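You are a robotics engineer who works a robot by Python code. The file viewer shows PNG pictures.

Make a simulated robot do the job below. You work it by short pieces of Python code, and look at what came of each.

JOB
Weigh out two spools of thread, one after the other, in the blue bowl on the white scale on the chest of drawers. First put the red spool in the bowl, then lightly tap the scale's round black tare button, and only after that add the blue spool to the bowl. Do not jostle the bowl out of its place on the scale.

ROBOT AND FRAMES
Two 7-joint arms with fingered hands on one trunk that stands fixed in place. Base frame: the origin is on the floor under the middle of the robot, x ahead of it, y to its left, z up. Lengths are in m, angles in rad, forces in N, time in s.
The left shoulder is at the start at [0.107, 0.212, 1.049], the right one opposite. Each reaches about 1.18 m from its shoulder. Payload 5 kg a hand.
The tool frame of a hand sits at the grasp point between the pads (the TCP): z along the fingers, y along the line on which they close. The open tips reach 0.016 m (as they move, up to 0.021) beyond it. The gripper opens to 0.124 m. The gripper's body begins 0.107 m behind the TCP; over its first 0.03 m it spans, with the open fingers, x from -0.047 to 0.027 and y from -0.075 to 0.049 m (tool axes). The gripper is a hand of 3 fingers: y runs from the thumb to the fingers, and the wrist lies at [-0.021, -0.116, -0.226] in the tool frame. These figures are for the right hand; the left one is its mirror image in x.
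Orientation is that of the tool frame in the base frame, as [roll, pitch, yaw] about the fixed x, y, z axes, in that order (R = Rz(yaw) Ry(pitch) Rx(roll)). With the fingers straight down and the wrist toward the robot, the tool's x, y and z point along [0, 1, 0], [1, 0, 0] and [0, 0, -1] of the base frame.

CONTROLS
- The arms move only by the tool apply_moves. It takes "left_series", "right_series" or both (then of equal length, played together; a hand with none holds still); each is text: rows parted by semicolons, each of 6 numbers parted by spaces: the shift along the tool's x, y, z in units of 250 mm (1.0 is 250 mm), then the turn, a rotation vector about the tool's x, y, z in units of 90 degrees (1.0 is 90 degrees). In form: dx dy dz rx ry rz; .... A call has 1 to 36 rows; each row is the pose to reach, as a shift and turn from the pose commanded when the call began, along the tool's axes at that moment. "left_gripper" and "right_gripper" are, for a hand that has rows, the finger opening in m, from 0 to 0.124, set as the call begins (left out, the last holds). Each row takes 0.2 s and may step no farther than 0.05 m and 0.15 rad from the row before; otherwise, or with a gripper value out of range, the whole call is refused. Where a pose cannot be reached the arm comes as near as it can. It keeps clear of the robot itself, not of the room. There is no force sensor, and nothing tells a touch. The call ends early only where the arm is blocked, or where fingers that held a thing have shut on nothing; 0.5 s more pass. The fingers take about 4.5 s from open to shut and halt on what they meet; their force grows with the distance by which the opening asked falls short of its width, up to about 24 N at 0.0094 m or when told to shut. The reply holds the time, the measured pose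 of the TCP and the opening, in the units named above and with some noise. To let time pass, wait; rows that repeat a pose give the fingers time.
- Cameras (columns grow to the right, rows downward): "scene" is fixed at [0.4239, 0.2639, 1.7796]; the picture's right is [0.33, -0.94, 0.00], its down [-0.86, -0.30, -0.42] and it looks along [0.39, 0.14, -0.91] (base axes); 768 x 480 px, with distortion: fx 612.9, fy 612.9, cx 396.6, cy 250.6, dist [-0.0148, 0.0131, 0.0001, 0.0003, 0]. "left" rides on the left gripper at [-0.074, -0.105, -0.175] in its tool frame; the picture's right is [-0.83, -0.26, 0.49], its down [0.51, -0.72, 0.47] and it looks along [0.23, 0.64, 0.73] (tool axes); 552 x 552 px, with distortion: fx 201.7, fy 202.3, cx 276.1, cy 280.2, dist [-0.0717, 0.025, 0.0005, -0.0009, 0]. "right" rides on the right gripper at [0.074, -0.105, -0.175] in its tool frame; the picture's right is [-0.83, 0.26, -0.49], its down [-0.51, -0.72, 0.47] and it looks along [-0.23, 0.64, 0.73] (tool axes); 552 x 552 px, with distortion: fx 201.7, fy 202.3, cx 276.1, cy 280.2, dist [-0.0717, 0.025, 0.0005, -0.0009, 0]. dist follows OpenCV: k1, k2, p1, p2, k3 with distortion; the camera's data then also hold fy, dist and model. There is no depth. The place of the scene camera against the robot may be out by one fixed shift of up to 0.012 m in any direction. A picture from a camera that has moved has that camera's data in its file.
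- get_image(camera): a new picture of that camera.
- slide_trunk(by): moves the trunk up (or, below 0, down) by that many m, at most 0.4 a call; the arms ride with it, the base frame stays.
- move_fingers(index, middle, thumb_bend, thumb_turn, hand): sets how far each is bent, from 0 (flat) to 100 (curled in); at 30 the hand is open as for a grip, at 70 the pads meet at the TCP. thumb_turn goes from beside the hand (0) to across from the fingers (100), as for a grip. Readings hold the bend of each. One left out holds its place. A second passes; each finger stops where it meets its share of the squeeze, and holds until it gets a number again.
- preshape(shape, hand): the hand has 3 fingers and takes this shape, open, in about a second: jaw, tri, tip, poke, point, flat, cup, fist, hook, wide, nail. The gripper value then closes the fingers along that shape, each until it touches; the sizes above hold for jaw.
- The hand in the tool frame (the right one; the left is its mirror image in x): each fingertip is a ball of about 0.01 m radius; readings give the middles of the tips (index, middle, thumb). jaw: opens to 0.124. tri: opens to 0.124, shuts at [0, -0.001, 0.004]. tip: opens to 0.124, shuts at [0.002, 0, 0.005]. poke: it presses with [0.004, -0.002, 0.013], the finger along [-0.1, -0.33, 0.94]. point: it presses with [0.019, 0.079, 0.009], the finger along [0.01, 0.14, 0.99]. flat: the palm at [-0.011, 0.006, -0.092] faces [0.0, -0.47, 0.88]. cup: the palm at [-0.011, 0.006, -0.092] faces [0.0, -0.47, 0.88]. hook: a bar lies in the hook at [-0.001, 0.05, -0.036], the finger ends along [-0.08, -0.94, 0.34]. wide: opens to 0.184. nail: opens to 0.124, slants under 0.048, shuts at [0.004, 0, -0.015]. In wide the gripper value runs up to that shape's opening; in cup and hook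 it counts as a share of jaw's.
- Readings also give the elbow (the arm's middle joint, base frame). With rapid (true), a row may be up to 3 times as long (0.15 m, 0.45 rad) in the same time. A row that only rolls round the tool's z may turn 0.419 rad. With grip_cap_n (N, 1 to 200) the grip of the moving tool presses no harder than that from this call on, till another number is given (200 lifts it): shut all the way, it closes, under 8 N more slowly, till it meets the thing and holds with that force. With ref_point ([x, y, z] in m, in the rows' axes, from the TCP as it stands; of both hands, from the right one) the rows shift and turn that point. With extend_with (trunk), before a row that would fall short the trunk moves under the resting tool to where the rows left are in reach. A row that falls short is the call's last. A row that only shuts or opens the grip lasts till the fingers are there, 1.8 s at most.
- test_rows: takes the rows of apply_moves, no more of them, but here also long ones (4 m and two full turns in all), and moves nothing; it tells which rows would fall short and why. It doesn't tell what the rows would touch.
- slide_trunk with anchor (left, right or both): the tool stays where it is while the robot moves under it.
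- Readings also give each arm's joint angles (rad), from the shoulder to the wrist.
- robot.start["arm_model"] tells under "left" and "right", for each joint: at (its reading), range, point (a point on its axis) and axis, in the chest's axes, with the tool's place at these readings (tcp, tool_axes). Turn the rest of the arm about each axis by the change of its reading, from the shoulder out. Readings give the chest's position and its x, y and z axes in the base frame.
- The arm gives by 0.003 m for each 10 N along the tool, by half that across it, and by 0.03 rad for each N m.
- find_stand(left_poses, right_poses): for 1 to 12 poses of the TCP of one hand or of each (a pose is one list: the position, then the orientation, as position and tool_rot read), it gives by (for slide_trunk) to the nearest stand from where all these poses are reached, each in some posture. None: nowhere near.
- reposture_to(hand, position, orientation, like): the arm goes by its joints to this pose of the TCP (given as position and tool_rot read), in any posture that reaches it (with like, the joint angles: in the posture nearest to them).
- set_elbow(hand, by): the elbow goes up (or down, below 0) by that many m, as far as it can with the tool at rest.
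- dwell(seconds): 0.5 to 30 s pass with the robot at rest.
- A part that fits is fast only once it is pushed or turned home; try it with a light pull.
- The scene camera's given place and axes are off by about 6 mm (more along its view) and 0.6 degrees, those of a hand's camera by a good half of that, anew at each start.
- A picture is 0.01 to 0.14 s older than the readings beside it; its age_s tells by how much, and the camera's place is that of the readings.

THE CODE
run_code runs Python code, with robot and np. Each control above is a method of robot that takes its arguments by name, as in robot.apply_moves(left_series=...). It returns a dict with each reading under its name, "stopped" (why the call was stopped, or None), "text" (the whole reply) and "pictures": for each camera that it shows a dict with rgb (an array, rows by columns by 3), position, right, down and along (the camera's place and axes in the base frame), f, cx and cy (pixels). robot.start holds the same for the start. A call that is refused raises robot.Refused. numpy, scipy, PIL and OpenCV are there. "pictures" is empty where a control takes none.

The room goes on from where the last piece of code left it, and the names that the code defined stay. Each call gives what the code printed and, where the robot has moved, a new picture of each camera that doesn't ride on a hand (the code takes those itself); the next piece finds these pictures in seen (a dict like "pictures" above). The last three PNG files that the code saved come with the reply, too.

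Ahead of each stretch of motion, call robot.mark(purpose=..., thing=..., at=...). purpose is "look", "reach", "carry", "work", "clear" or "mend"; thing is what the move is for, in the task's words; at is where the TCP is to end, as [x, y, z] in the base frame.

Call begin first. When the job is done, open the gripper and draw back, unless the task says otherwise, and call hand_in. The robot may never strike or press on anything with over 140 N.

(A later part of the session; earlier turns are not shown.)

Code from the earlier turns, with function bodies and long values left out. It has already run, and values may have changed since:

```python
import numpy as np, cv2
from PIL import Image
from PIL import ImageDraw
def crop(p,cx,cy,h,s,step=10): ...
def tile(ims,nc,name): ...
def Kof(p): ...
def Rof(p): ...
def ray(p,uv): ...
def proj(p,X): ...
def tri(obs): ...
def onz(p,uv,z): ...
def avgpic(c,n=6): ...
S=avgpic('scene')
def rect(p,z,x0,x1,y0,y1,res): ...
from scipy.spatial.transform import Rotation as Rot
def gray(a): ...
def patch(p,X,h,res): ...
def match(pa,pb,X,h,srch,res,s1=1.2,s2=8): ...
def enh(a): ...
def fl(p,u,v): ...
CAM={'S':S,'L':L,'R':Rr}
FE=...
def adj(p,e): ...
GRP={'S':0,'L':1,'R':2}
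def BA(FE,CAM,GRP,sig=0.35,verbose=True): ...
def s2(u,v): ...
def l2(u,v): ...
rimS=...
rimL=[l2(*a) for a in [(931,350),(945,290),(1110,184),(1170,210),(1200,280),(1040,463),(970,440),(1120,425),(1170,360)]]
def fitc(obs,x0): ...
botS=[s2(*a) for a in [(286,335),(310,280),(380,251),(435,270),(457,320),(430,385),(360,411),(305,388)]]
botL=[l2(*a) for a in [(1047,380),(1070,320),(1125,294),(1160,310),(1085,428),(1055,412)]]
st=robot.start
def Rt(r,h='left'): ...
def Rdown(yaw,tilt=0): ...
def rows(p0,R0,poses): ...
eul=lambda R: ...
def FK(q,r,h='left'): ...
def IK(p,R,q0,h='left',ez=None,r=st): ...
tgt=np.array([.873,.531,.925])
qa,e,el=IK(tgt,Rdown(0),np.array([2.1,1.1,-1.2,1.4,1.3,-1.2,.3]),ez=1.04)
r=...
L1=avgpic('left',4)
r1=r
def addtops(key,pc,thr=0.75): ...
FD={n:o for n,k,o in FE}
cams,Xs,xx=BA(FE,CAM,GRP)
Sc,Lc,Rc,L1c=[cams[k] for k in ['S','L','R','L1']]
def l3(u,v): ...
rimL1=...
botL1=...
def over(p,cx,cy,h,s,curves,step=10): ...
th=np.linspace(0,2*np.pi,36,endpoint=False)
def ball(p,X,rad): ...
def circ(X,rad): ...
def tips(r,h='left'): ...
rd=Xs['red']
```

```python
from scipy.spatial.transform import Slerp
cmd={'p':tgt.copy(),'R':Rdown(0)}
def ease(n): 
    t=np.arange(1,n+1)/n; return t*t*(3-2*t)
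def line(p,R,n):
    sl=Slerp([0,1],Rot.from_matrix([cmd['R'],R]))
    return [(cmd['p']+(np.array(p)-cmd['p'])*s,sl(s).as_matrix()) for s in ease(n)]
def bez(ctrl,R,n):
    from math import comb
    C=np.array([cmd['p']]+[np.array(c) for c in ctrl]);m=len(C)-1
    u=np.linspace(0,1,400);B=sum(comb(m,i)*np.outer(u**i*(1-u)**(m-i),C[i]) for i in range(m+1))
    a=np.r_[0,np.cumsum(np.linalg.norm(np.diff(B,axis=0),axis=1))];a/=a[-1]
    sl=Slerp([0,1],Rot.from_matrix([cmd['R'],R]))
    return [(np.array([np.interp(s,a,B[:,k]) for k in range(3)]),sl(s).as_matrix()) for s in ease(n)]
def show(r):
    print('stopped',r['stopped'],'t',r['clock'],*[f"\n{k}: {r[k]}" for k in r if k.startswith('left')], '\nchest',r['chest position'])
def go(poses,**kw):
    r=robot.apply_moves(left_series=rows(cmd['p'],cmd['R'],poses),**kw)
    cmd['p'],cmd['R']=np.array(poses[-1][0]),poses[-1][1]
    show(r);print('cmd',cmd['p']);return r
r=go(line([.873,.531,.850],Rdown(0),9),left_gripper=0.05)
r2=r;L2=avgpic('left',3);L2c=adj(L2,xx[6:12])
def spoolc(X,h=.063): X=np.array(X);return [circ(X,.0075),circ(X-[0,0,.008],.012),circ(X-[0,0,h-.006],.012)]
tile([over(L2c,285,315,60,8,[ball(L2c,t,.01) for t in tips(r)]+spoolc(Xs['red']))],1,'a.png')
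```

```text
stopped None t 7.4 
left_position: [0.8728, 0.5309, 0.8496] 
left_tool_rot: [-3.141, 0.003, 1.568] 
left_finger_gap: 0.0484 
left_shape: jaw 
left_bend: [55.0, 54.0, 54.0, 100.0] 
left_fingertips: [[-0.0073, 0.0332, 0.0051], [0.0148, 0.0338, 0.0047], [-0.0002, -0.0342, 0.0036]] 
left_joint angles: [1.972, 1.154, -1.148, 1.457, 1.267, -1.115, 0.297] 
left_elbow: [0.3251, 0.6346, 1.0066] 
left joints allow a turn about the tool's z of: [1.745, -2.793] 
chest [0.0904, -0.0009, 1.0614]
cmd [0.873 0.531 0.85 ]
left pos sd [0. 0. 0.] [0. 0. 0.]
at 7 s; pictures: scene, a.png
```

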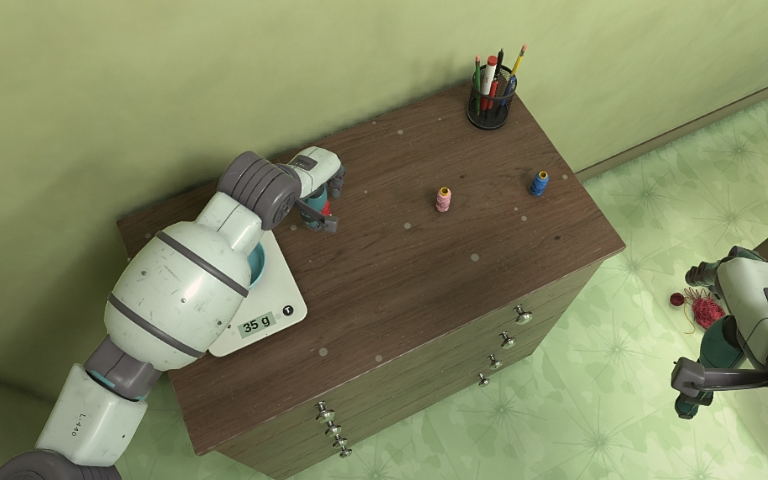

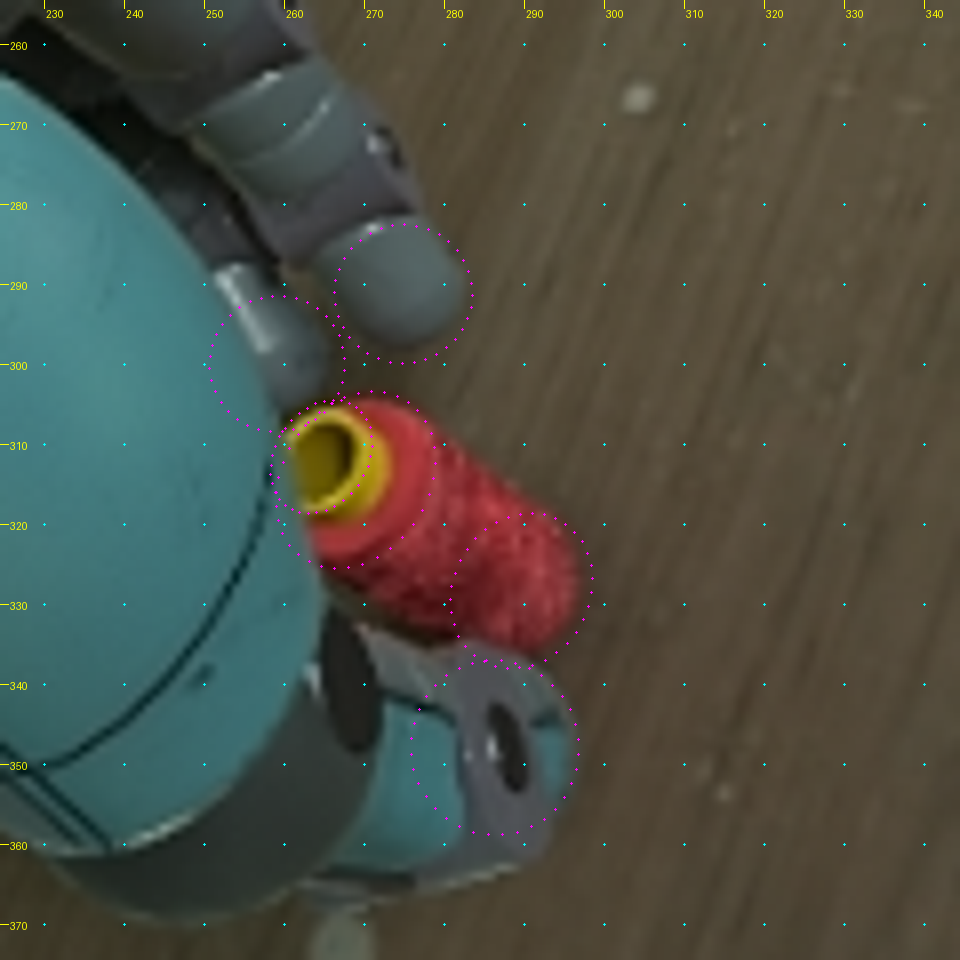

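```python
r=go([(cmd['p'],cmd['R'])],left_gripper=0.0,grip_cap_n=6)
r3=r;L3=avgpic('left',3);L3c=adj(L3,xx[6:12])
tile([over(L3c,285,315,60,8,[ball(L3c,t,.01) for t in tips(r)]+spoolc(Xs['red']))],1,'a.png')
print(r['text'][:300])
```

```text
stopped None t 9.6 
left_position: [0.8743, 0.5307, 0.8504] 
left_tool_rot: [3.14, 0.003, 1.568] 
left_finger_gap: 0.0145 
left_shape: jaw 
left_bend: [67.0, 66.0, 64.0, 100.0] 
left_fingertips: [[-0.0072, 0.0136, 0.0049], [0.0151, 0.0162, 0.0048], [0.0011, -0.0203, 0.0029]] 
left_joint angles: [1.972, 1.154, -1.148, 1.457, 1.267, -1.115, 0.297] 
left_elbow: [0.3251, 0.6346, 1.0066] 
left joints allow a turn about the tool's z of: [1.745, -2.793] 
chest [0.0903, -0.001, 1.0614]
cmd [0.873 0.531 0.85 ]
left pos sd [0. 0. 0.] [0. 0. 0.]
clock: 9.6
left_position: [0.8743, 0.5307, 0.8504]
left_tool_rot: [3.14, 0.003, 1.568]
left_finger_gap: 0.0145
left_shape: jaw
left_bend: [67.0, 66.0, 64.0, 100.0]
left_fingertips: [[-0.0072, 0.0136, 0.0049], [0.0151, 0.0162, 0.0048], [0.0011, -0.0203, 0.0029]]
left_joint angles: [1.972, 1.154, -1.1
at 10 s; pictures: scene, a.png
```

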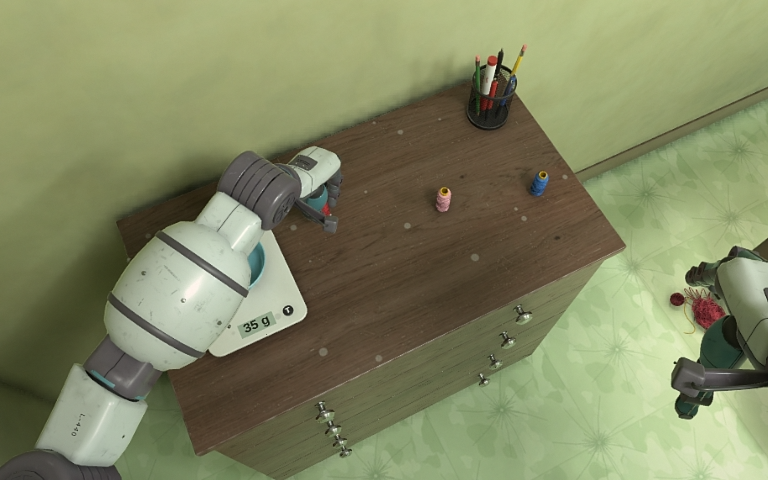

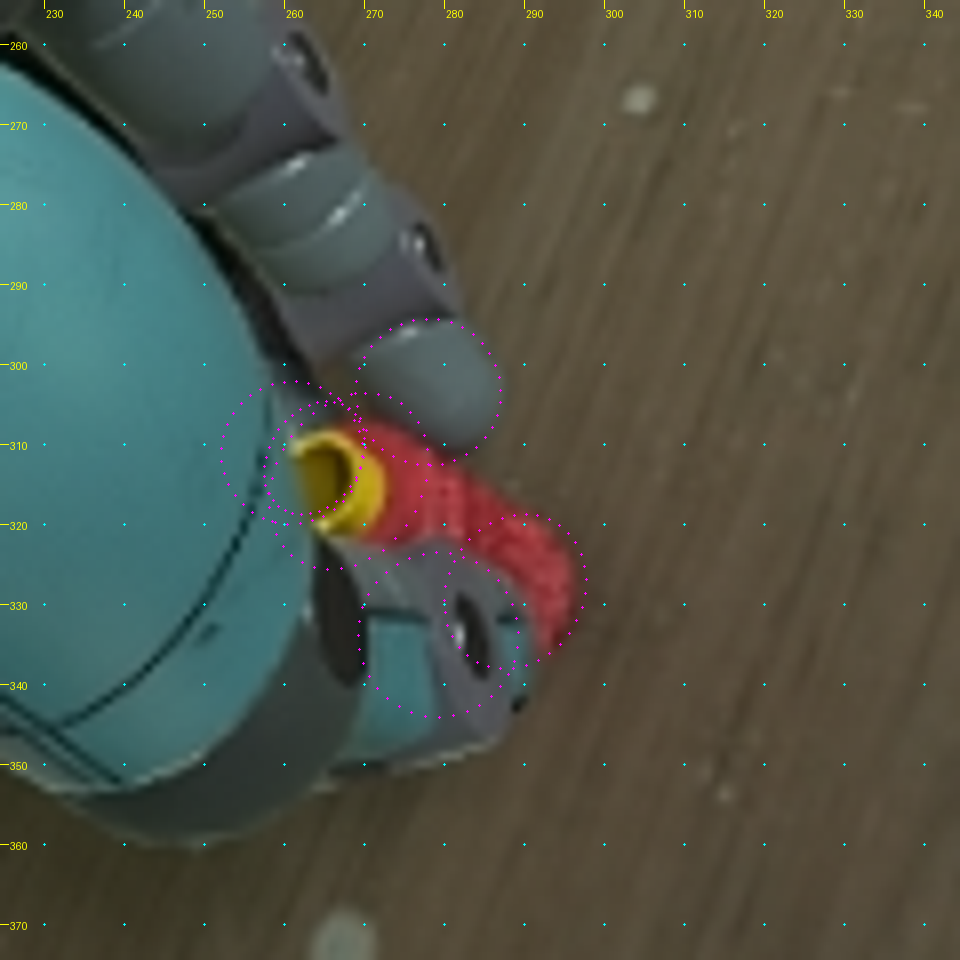

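```python
bowl=np.array([.7215,.6363])
robot.mark(purpose="carry",thing="red spool",at=[0.716,0.648,0.876])
path=bez([[.873,.531,.965],[.81,.58,.965],[.716,.648,.975],[.716,.648,.905]],Rdown(0),15)
for p,_ in path: print(p,round(np.linalg.norm(p[:2]-bowl),3),round(p[2]-.05-.864,3))
assert all(p[2]-.05>.864+.012 for p,_ in path if .035<np.linalg.norm(p[:2]-bowl)<.09)
r=go(path)
r4=r;L4=avgpic('left',4);L4c=adj(L4,xx[6:12])
tile([crop(L3,280,320,35,10),crop(L4,280,320,35,10)],2,'a.png')
Image.fromarray(L4['rgb']).resize((1104,1104),Image.LANCZOS).save('b.png')
```

```text
[0.873  0.531  0.8537] 0.184 -0.06
[0.8726 0.5313 0.864 ] 0.184 -0.05
[0.8711 0.5325 0.8799] 0.182 -0.034
[0.8668 0.5358 0.8997] 0.177 -0.014
[0.8574 0.5429 0.9208] 0.165 0.007
[0.8418 0.5548 0.9388] 0.145 0.025
[0.8214 0.5702 0.9508] 0.12 0.037
[0.7988 0.587  0.9568] 0.092 0.043
[0.7761 0.6039 0.9577] 0.064 0.044
[0.7548 0.6196 0.954 ] 0.037 0.04
[0.7366 0.633  0.9456] 0.015 0.032
[0.7237 0.6424 0.9328] 0.007 0.019
[0.7176 0.6469 0.9188] 0.011 0.005
[0.7161 0.6479 0.9087] 0.013 -0.005
[0.716 0.648 0.905] 0.013 -0.009
stopped None t 13.1 
left_position: [0.7155, 0.6485, 0.9047] 
left_tool_rot: [3.14, 0.003, 1.568] 
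left_finger_gap: 0.0134 
left_shape: jaw 
left_bend: [68.0, 67.0, 64.0, 100.0] 
left_fingertips: [[-0.008, 0.0119, 0.0056], [0.0146, 0.0149, 0.0048], [-0.0001, -0.0197, 0.0027]] 
left_joint angles: [1.948, 1.522, -1.103, 1.649, 1.492, -1.11, 0.133] 
left_elbow: [0.164, 0.6887, 1.0513] 
left joints allow a turn about the tool's z of: [1.92, -2.967] 
chest [0.0908, 0.0004, 1.0627]
cmd [0.716 0.648 0.905]
left pos sd [0. 0. 0.] [0. 0. 0.]
at 13 s; pictures: scene, a.png, b.png
```

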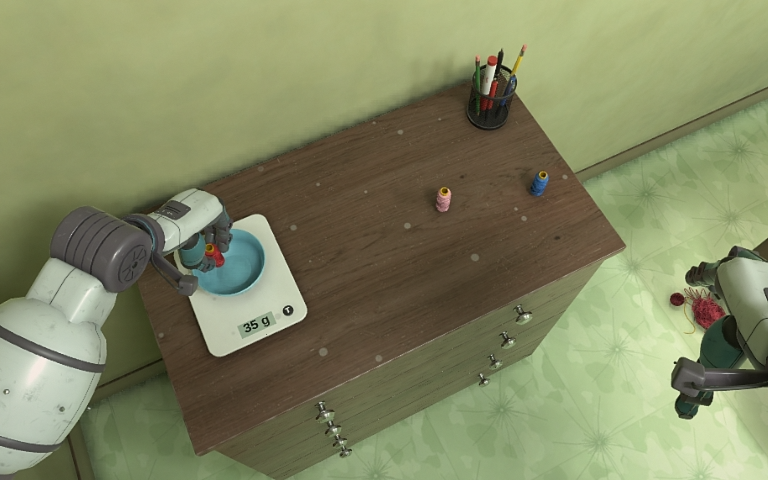

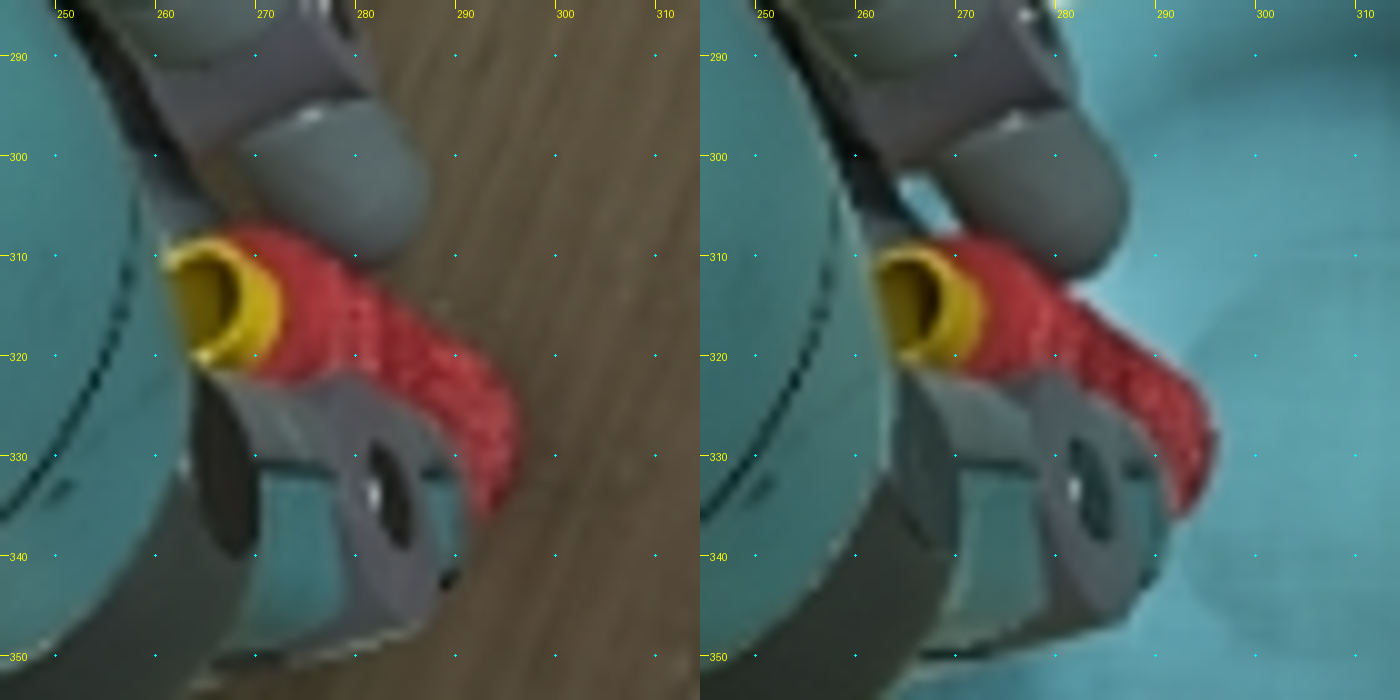

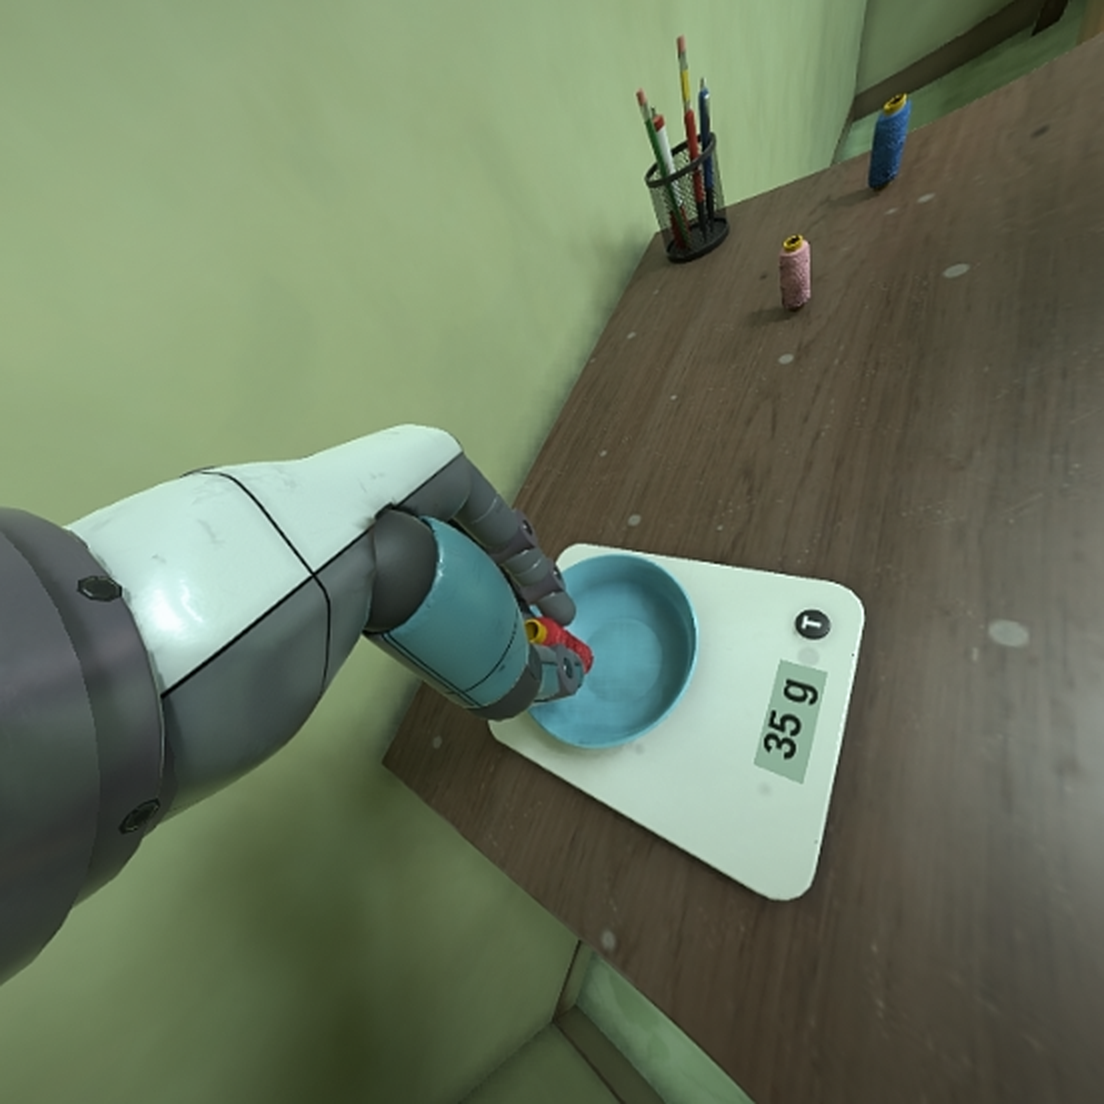

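```python
S4=avgpic('scene',4);S4c=adj(S4,xx[:6])
addtops('L4',L4c)
tile([crop(S4,215,256,20,15),crop(L4,406,312,20,15),crop(L4,308,325,50,6),crop(S,287,310,12,25)],2,'a.png')
g=gray(L4['rgb']);g=np.clip(128+(cv2.GaussianBlur(g,(0,0),.7)-cv2.GaussianBlur(g,(0,0),6))*10,0,255).astype(np.uint8)
tile([crop({'rgb':np.dstack([g]*3)},308,325,50,9)],1,'b.png')
```

```text
scene pos sd [0. 0. 0.] [0. 0. 0.]
t0 0.99 [0.0002 0.0009 0.    ] [316.4991 259.4706]
t1 0.99 [0.0004 0.0009 0.    ] [477.4882 134.8642]
t2 0.99 [0.0004 0.0009 0.    ] [392.7821 178.9829]
t4 0.93 [0.0001 0.0008 0.    ] [503.6308 316.3269]
t5 0.99 [0.0009 0.001  0.    ] [315.4671 167.1751]
t6 0.98 [0.0005 0.0009 0.    ] [462.3388  98.6237]
t7 0.0 None None
t8 0.81 [0.001  0.0014 0.    ] [519.4456  65.3855]
t9 0.71 [0.0009 0.0022 0.    ] [381.0714 138.0942]
t10 0.98 [0.0005 0.0011 0.    ] [301.3069 226.1926]
t11 0.99 [0.0003 0.0012 0.    ] [336.4974 198.1363]
at 13 s; pictures: a.png, b.png
```

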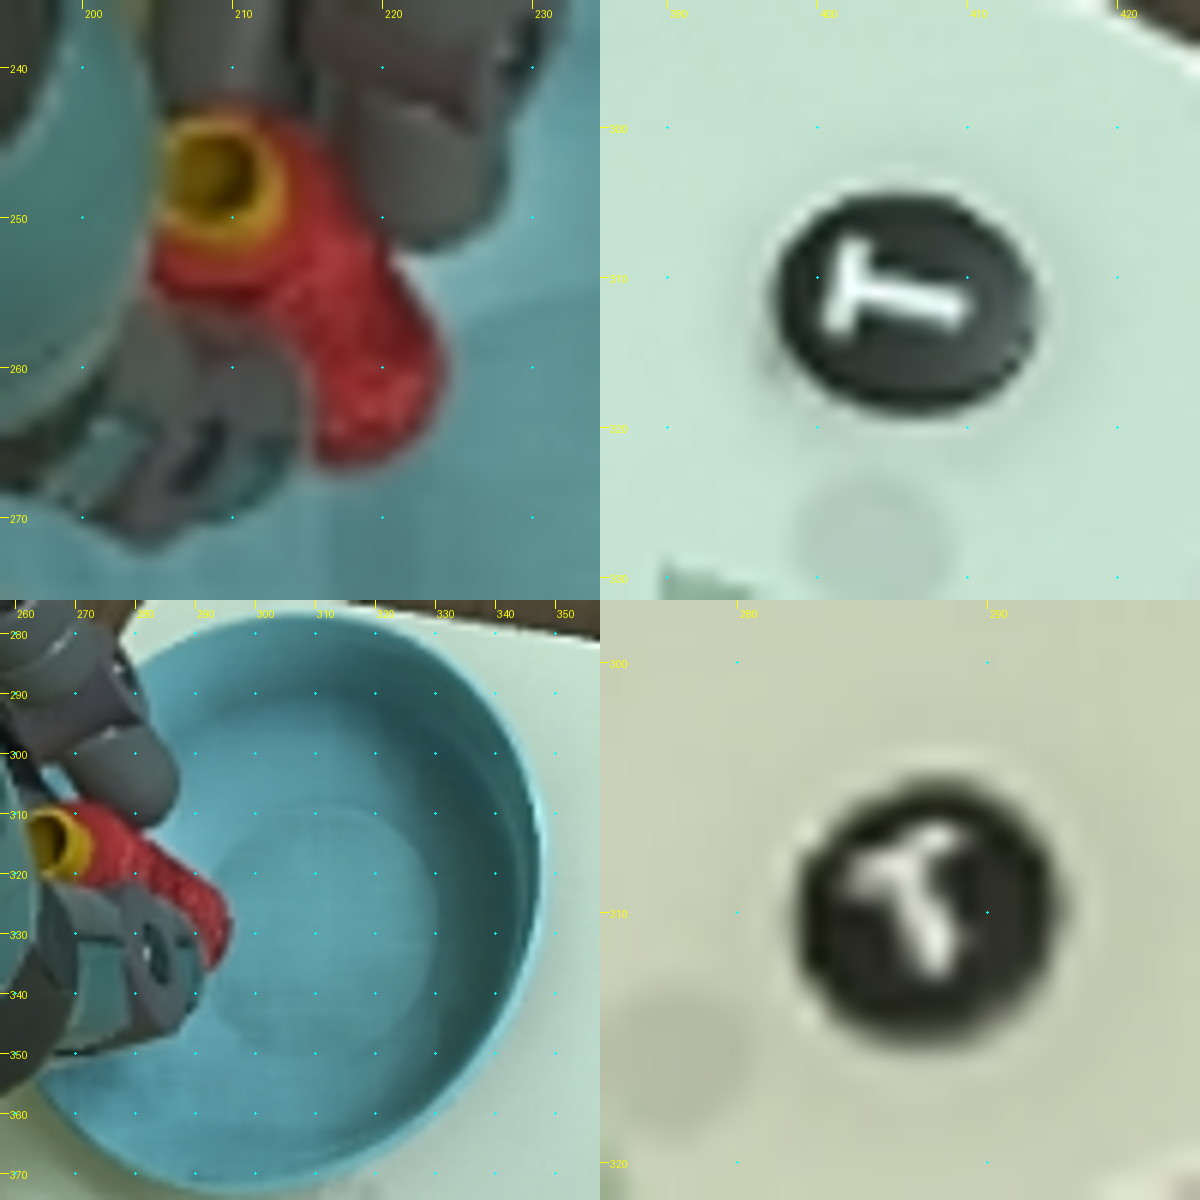

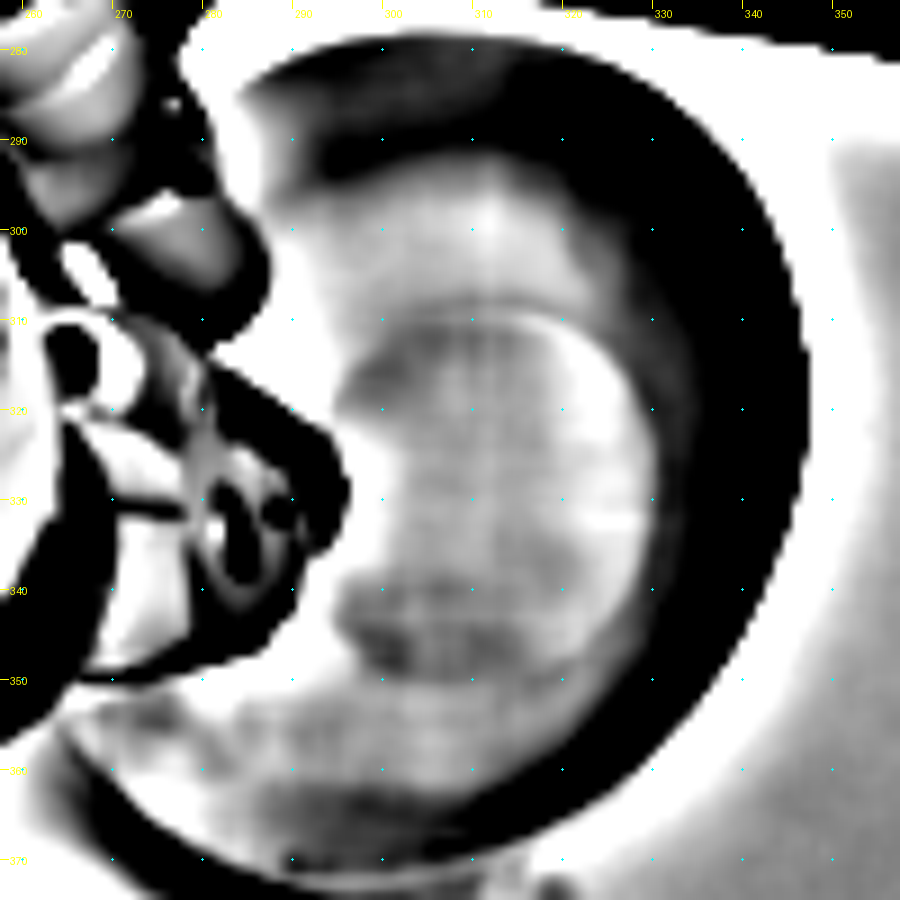

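```python
FD['tare']['L4']=(405.6,311.8);FD['tare']['S']=(287.6,310.0)
FE.append(('Tj','free',{'S':(286.5,307.9),'L4':(402,310.7),'L1':(390.9,529)}))
FE.append(('Te','free',{'S':(288.2,312.4),'L4':(409.6,312.2),'L1':(402.4,539.8)}))
FE.append(('sspot','free',{'S':(277.5,315.9),'L4':(403.5,328.0)}))
FD={n:o for n,k,o in FE}
CAM['L4']=L4;GRP['L4']=1
cams,Xs,xx=BA(FE,CAM,GRP,verbose=False)
print(xx[:19])
for n in ['red','blue','tare','Tj','Te','sspot']: print(n,Xs[n],{k:np.round(proj(cams[k],Xs[n])[0]-v,1).tolist() for k,v in FD[n].items()})
Sc,Lc,Rc,L1c,L4c=[cams[k] for k in ['S','L','R','L1','L4']]
def l4(u,v): return (258+u/9-.5,275+v/9-.5)
botL4=[l4(*a) for a in [(340,385),(400,325),(490,303),(580,330),(635,395),(657,490),(630,600),(560,670),(470,683),(385,675),(340,635)]]
print('bot',*fitc([(Sc,botS),(Lc,botL),(L1c,botL1),(L4c,botL4)],[.72,.65,.82,.03]))
top,res=tri([(Sc,(208.5,247.3)),(L4c,(264.2,315))]);print(top,res, top-np.array(r4['left_position']))
def spool2(top,ax,h=.063):
    ax=np.array(ax,float);ax/=np.linalg.norm(ax)
    return [circ(top,.007),circ(top+ax*.008,.0115),circ(top+ax*(h-.008),.0115)]
ims=[]
for ax in ([0,0,-1],[.04,0,-1],[.04,.03,-1]):
    ims+=[over(dict(Sc,rgb=S4['rgb']),215,256,20,12,spool2(top,ax)),over(L4c,280,320,24,10,spool2(top,ax))]
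tile(ims[::2]+ims[1::2],3,'a.png')
tile([over(Sc,322,209,20,12,spool2(Xs['red'],[0,0,-1])),over(adj(L2,xx[6:12]),280,320,24,10,spool2(Xs['red'],[0,0,-1]))],2,'b.png')
```

```text
[ 0.008   0.0051  0.0009  0.0051  0.0119  0.0047 -0.0009  0.0046  0.0019
 -0.0038  0.0027  0.0012  0.003  -0.0007  0.0001  0.0065 -0.0004  0.0054
  0.8002]
red [0.8752 0.5346 0.8637] {'S': [0.1, 0.2], 'L': [-0.4, 0.1], 'R': [0.1, -0.2], 'L1': [0.1, -0.0]}
blue [1.0515 0.1876 0.8621] {'S': [0.0, 0.0], 'L': [-0.1, 0.0], 'R': [-0.0, 0.2], 'L1': [-0.1, -0.1]}
tare [0.6871 0.5245 0.8194] {'S': [0.0, 0.1], 'L': [0.4, 0.0], 'L1': [-0.1, 0.0], 'L4': [-0.1, -0.1]}
Tj [0.6894 0.5273 0.8212] {'S': [-0.1, 0.1], 'L4': [-0.0, -0.1], 'L1': [0.0, -0.0]}
Te [0.6837 0.5217 0.8213] {'S': [-0.0, -0.3], 'L4': [0.1, 0.1], 'L1': [-0.0, -0.0]}
sspot [0.6727 0.5369 0.8174] {'S': [-0.1, 0.2], 'L4': [-0.1, -0.1]}
bot [0.7211 0.6362 0.8261 0.0293] [-0.9 -0.3 -0.2  0.1 -0.4  0.5  0.2 -0.4  0.   1.1  0.2 -1.1  0.9  1.3
  0.2 -0.1 -0.4 -0.8  0.2  1.   0.   0.1  0.5 -0.3 -0.1 -0.5  0.8  0.4
 -0.  -0.8 -0.8  0.4  0.7 -1.2  0.2 -0.5]
[0.7151 0.6526 0.9178] [array([ 0., -0.]), array([-0.,  0.])] [-0.0004  0.0041  0.0131]
at 13 s; pictures: a.png, b.png
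```

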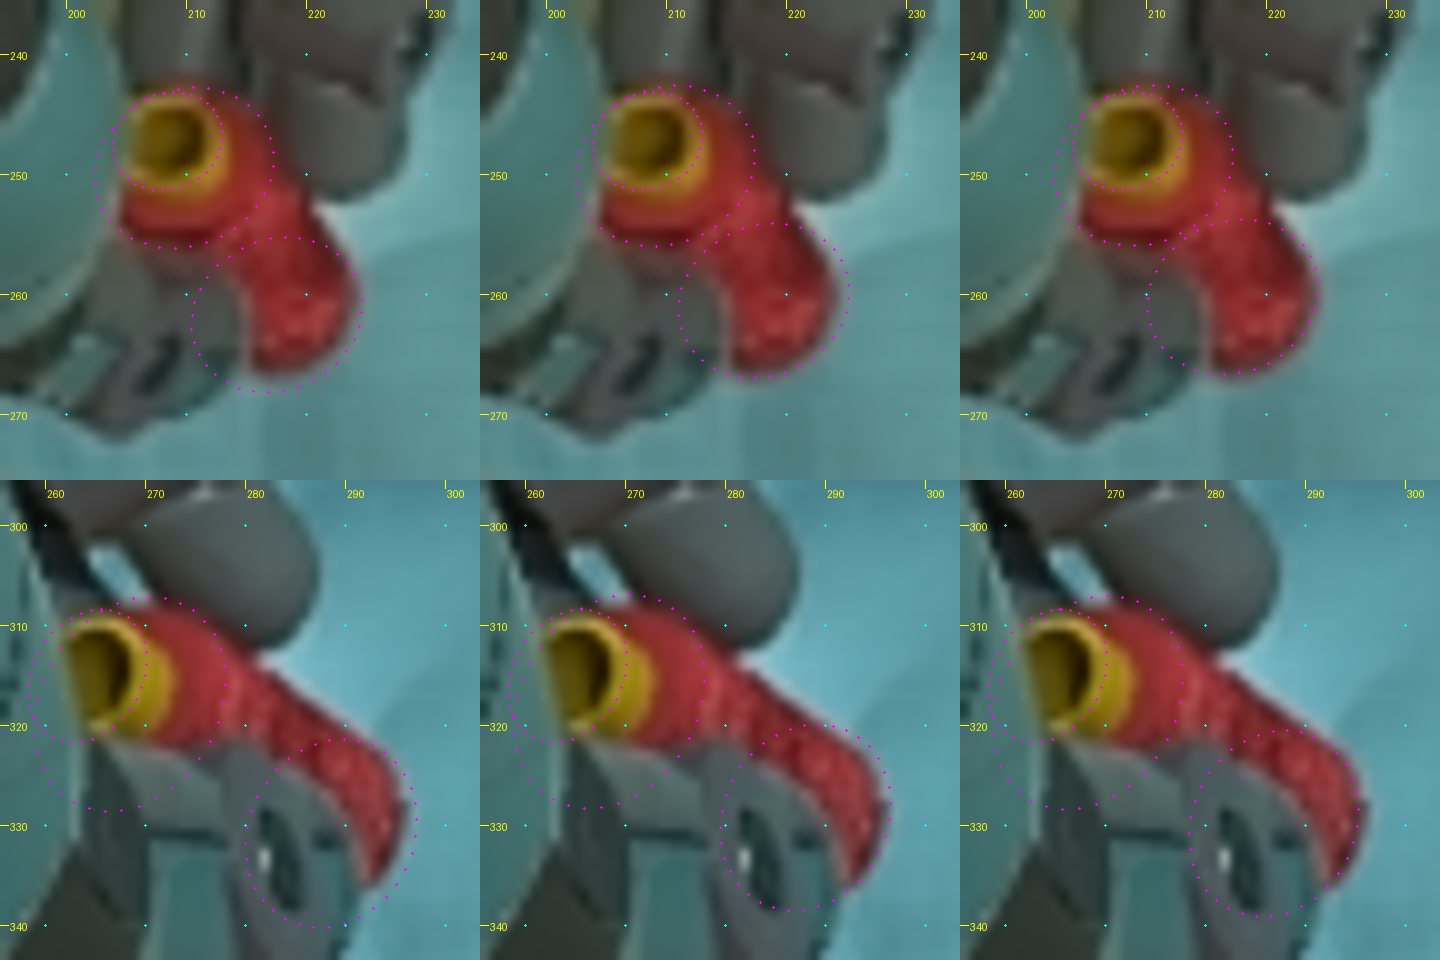

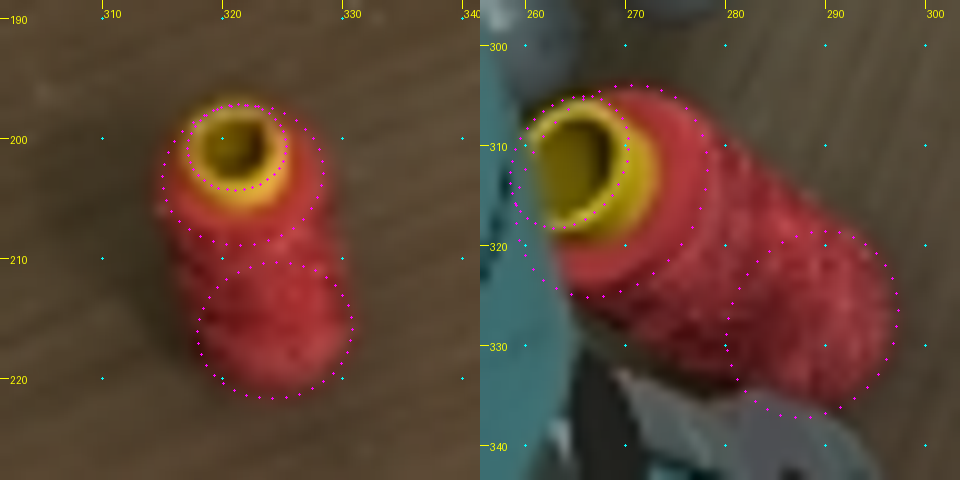

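```python
r=go(line([.717,.647,.8763],Rdown(0,-2),6))
def look(name='a.png',n=2):
    global Ln,Lnc,Sn,Snc
    Ln=avgpic('left',n);Lnc=adj(Ln,xx[6:12]);Sn=avgpic('scene',n);Snc=adj(Sn,xx[:6])
    tile([crop(Ln,350,320,110,4,20),crop(Sn,240,285,80,5,20)],2,name)
look()
r5=r;L5=Ln
tile([crop(L4,280,320,35,10),crop(L5,280,320,35,10)],2,'b.png')
```

```text
stopped None t 14.7 
left_position: [0.7176, 0.6468, 0.8764] 
left_tool_rot: [-3.109, -0.005, 1.568] 
left_finger_gap: 0.0129 
left_shape: jaw 
left_bend: [68.0, 67.0, 64.0, 100.0] 
left_fingertips: [[-0.008, 0.0119, 0.0056], [0.0146, 0.0149, 0.0048], [-0.0002, -0.0199, 0.0043]] 
left_joint angles: [1.915, 1.51, -1.115, 1.641, 1.477, -1.101, 0.138] 
left_elbow: [0.1701, 0.6874, 1.0419] 
left joints allow a turn about the tool's z of: [1.92, -2.967] 
chest [0.0906, 0.0004, 1.0627]
cmd [0.717  0.647  0.8763]
left pos sd [0. 0. 0.] [0. 0. 0.]
scene pos sd [0. 0. 0.] [0. 0. 0.]
at 15 s; pictures: scene, a.png, b.png
```

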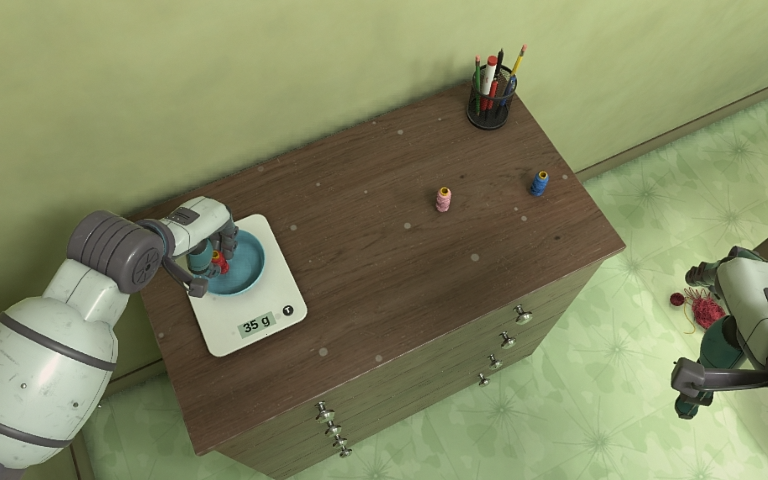

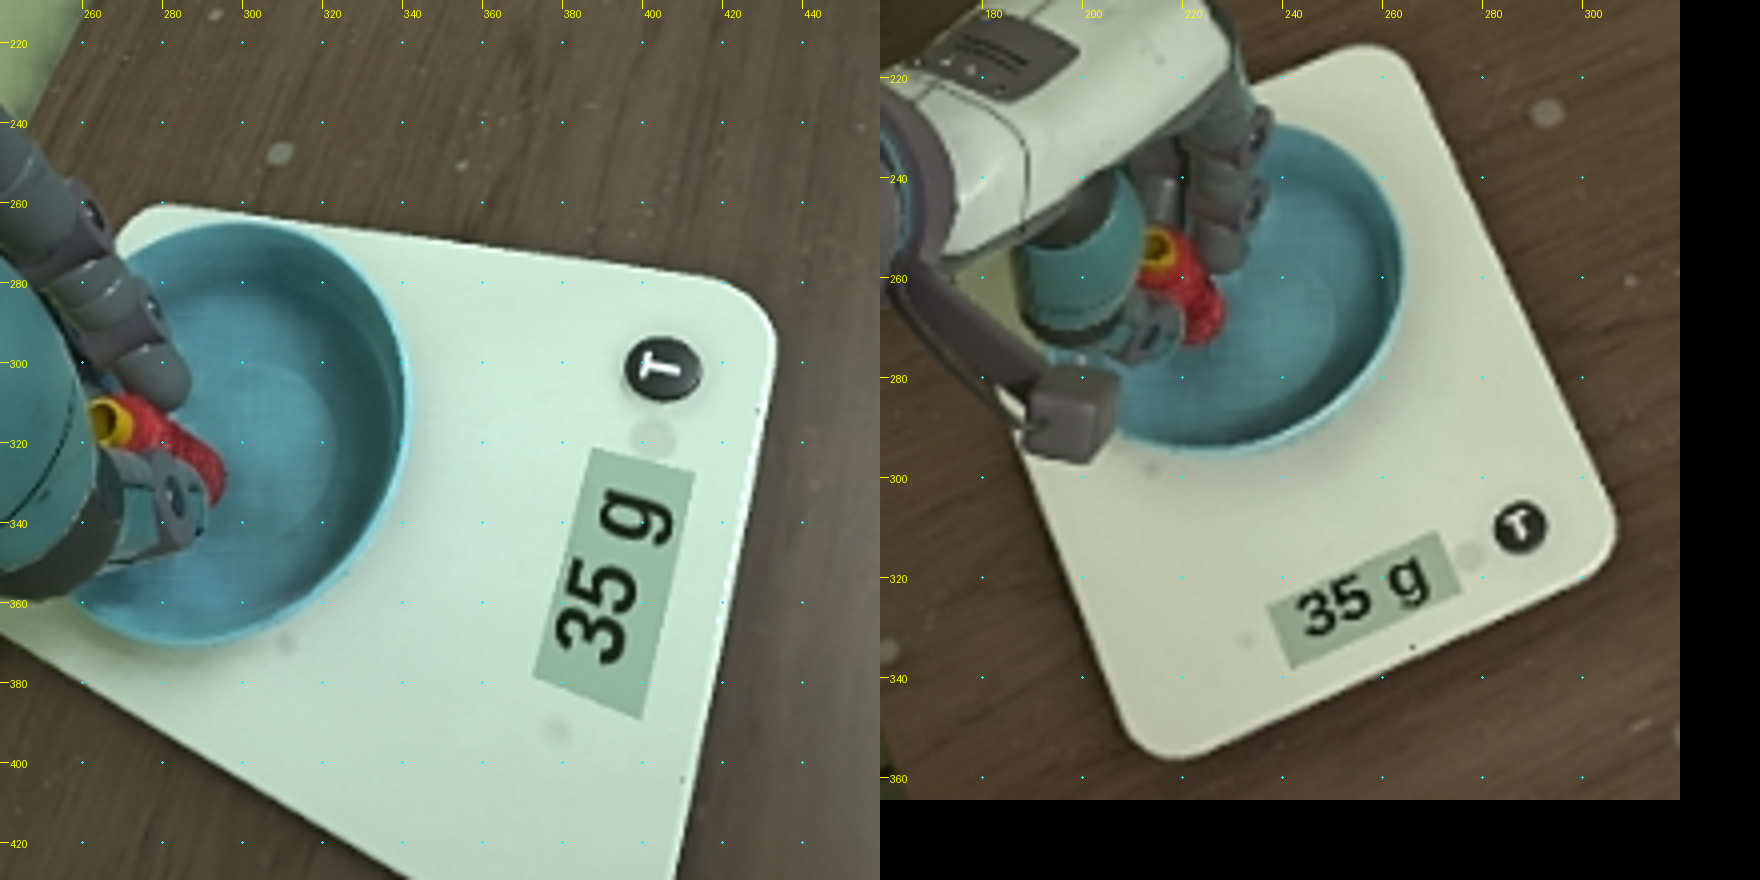

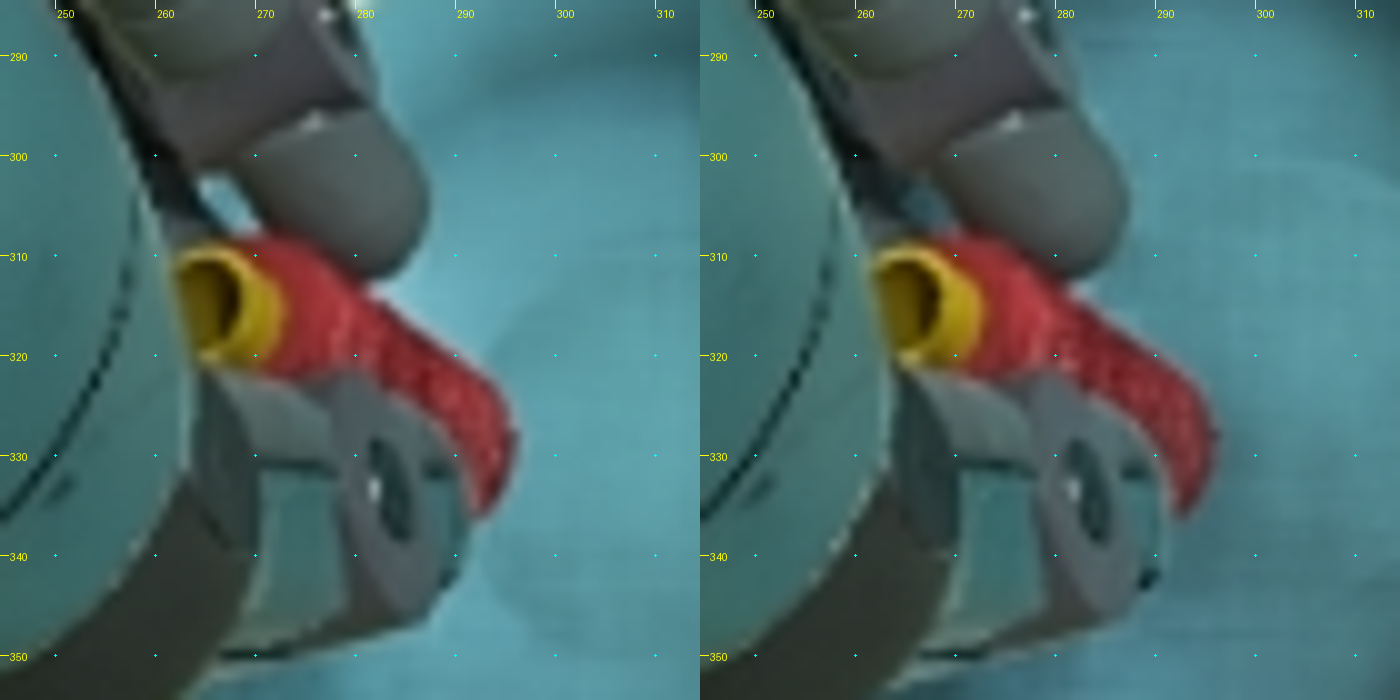

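```python
r=go(line([.717,.647,.8743],Rdown(0,-2),2))
look()
r6=r;L6=Ln
tile([crop(L5,280,320,35,10),crop(L6,280,320,35,10)],2,'b.png')
```

```text
stopped None t 15.3 
left_position: [0.7174, 0.6478, 0.8753] 
left_tool_rot: [-3.109, -0.005, 1.568] 
left_finger_gap: 0.0129 
left_shape: jaw 
left_bend: [68.0, 67.0, 64.0, 100.0] 
left_fingertips: [[-0.008, 0.0119, 0.0056], [0.0146, 0.0149, 0.0048], [-0.0002, -0.0199, 0.0043]] 
left_joint angles: [1.911, 1.51, -1.117, 1.641, 1.477, -1.098, 0.138] 
left_elbow: [0.1689, 0.6879, 1.0441] 
left joints allow a turn about the tool's z of: [1.92, -2.967] 
chest [0.0909, 0.0004, 1.0627]
cmd [0.717  0.647  0.8743]
left pos sd [0. 0. 0.] [0. 0. 0.]
scene pos sd [0. 0. 0.] [0. 0. 0.]
at 15 s; pictures: scene, a.png, b.png
```

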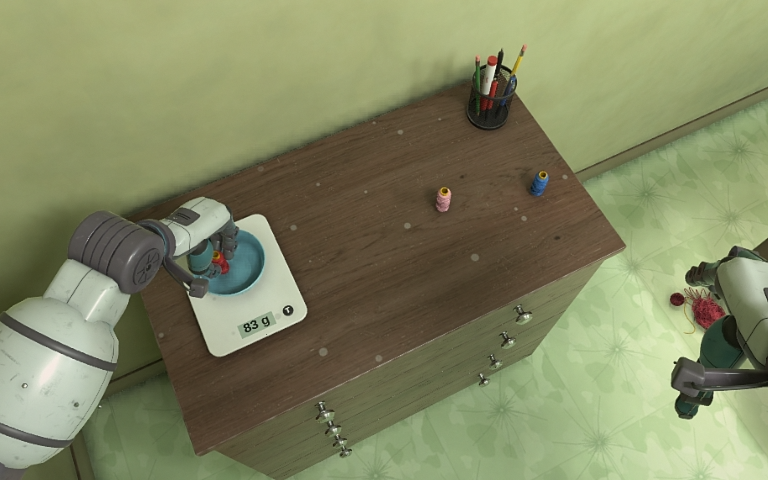

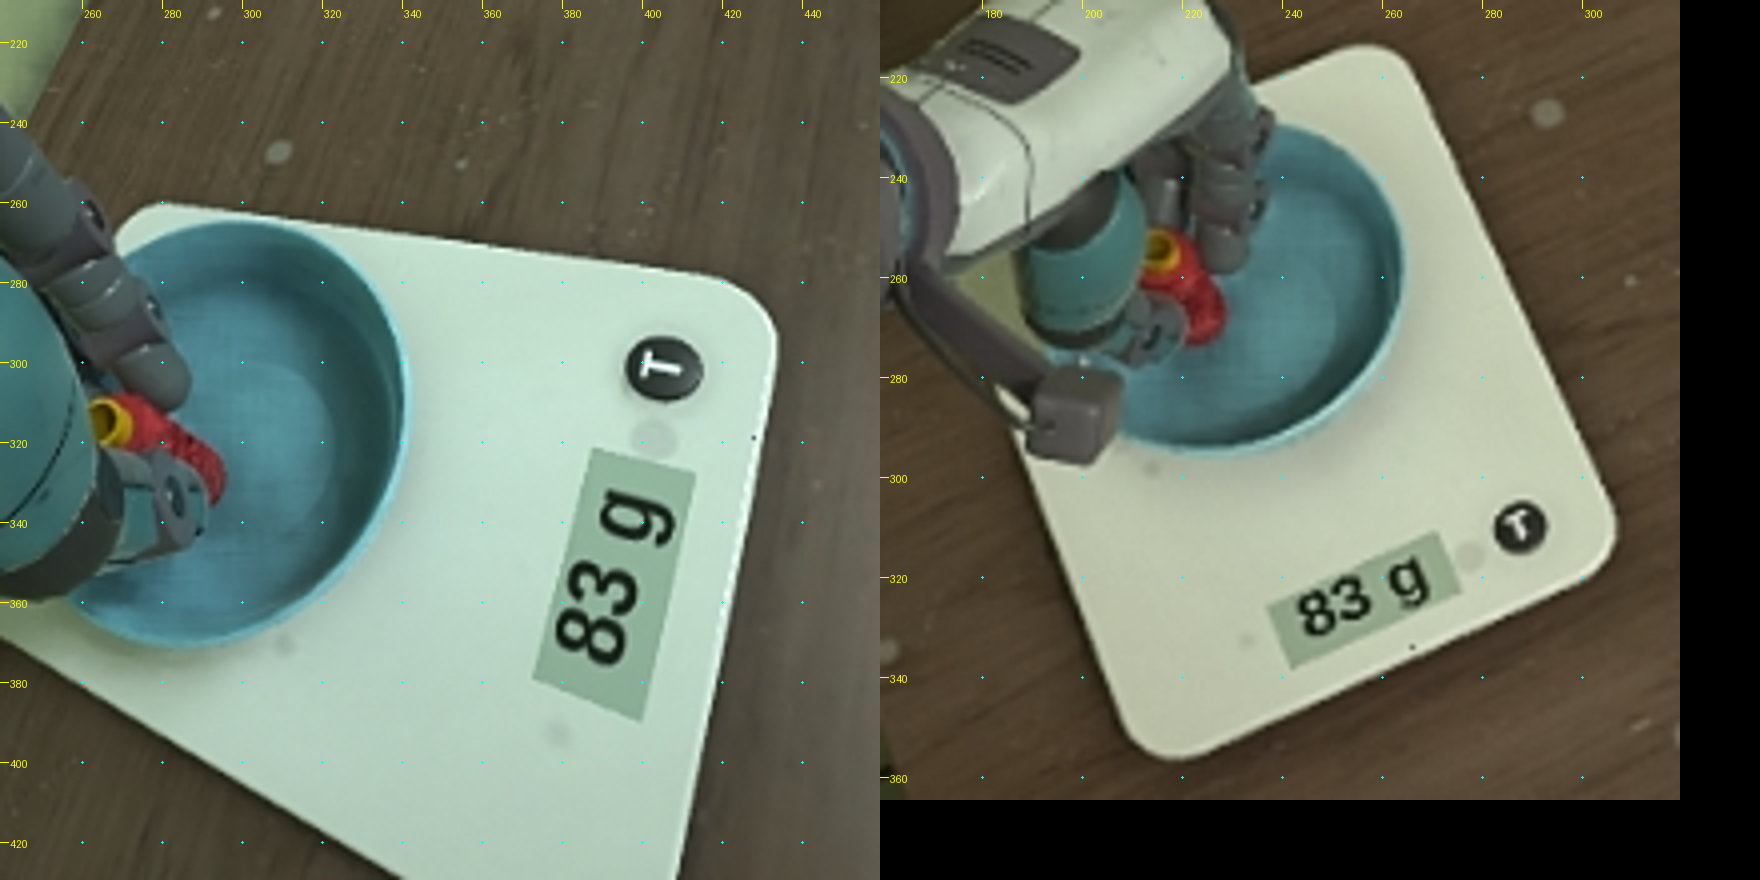

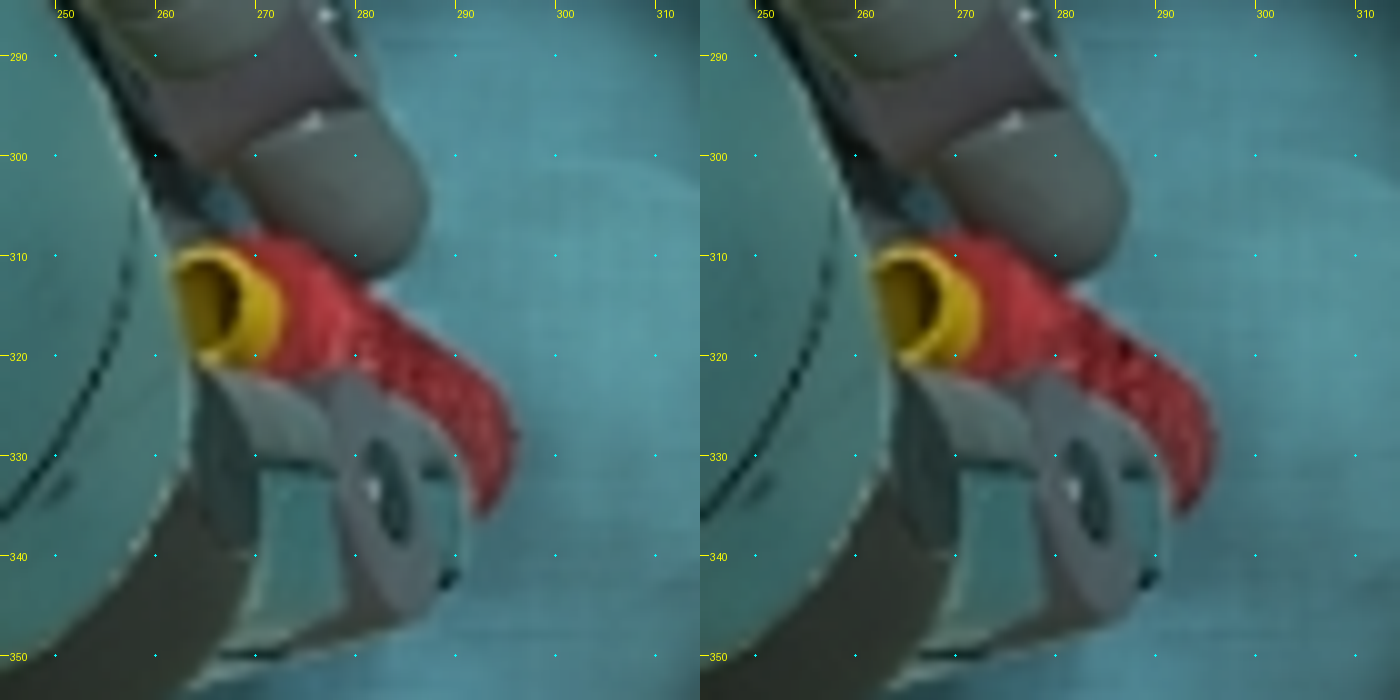

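```python
robot.mark(purpose="clear",thing="red spool",at=[0.717,0.647,0.93])
r=go([(cmd['p'],cmd['R'])],left_gripper=0.042)
look()
tile([crop(L6,280,320,35,10),crop(Ln,280,320,35,10)],2,'b.png')
```

```text
stopped None t 16.9 
left_position: [0.7172, 0.6478, 0.8749] 
left_tool_rot: [-3.109, -0.005, 1.568] 
left_finger_gap: 0.0403 
left_shape: jaw 
left_bend: [57.0, 57.0, 57.0, 100.0] 
left_fingertips: [[-0.008, 0.0303, 0.0054], [0.0166, 0.0314, 0.0052], [0.0, -0.0319, 0.0037]] 
left_joint angles: [1.911, 1.51, -1.117, 1.641, 1.477, -1.096, 0.138] 
left_elbow: [0.1689, 0.6879, 1.0441] 
left joints allow a turn about the tool's z of: [1.92, -2.967] 
chest [0.0908, 0.0004, 1.0627]
cmd [0.717  0.647  0.8743]
left pos sd [0. 0. 0.] [0. 0. 0.]
scene pos sd [0. 0. 0.] [0. 0. 0.]
at 17 s; pictures: scene, a.png, b.png
```

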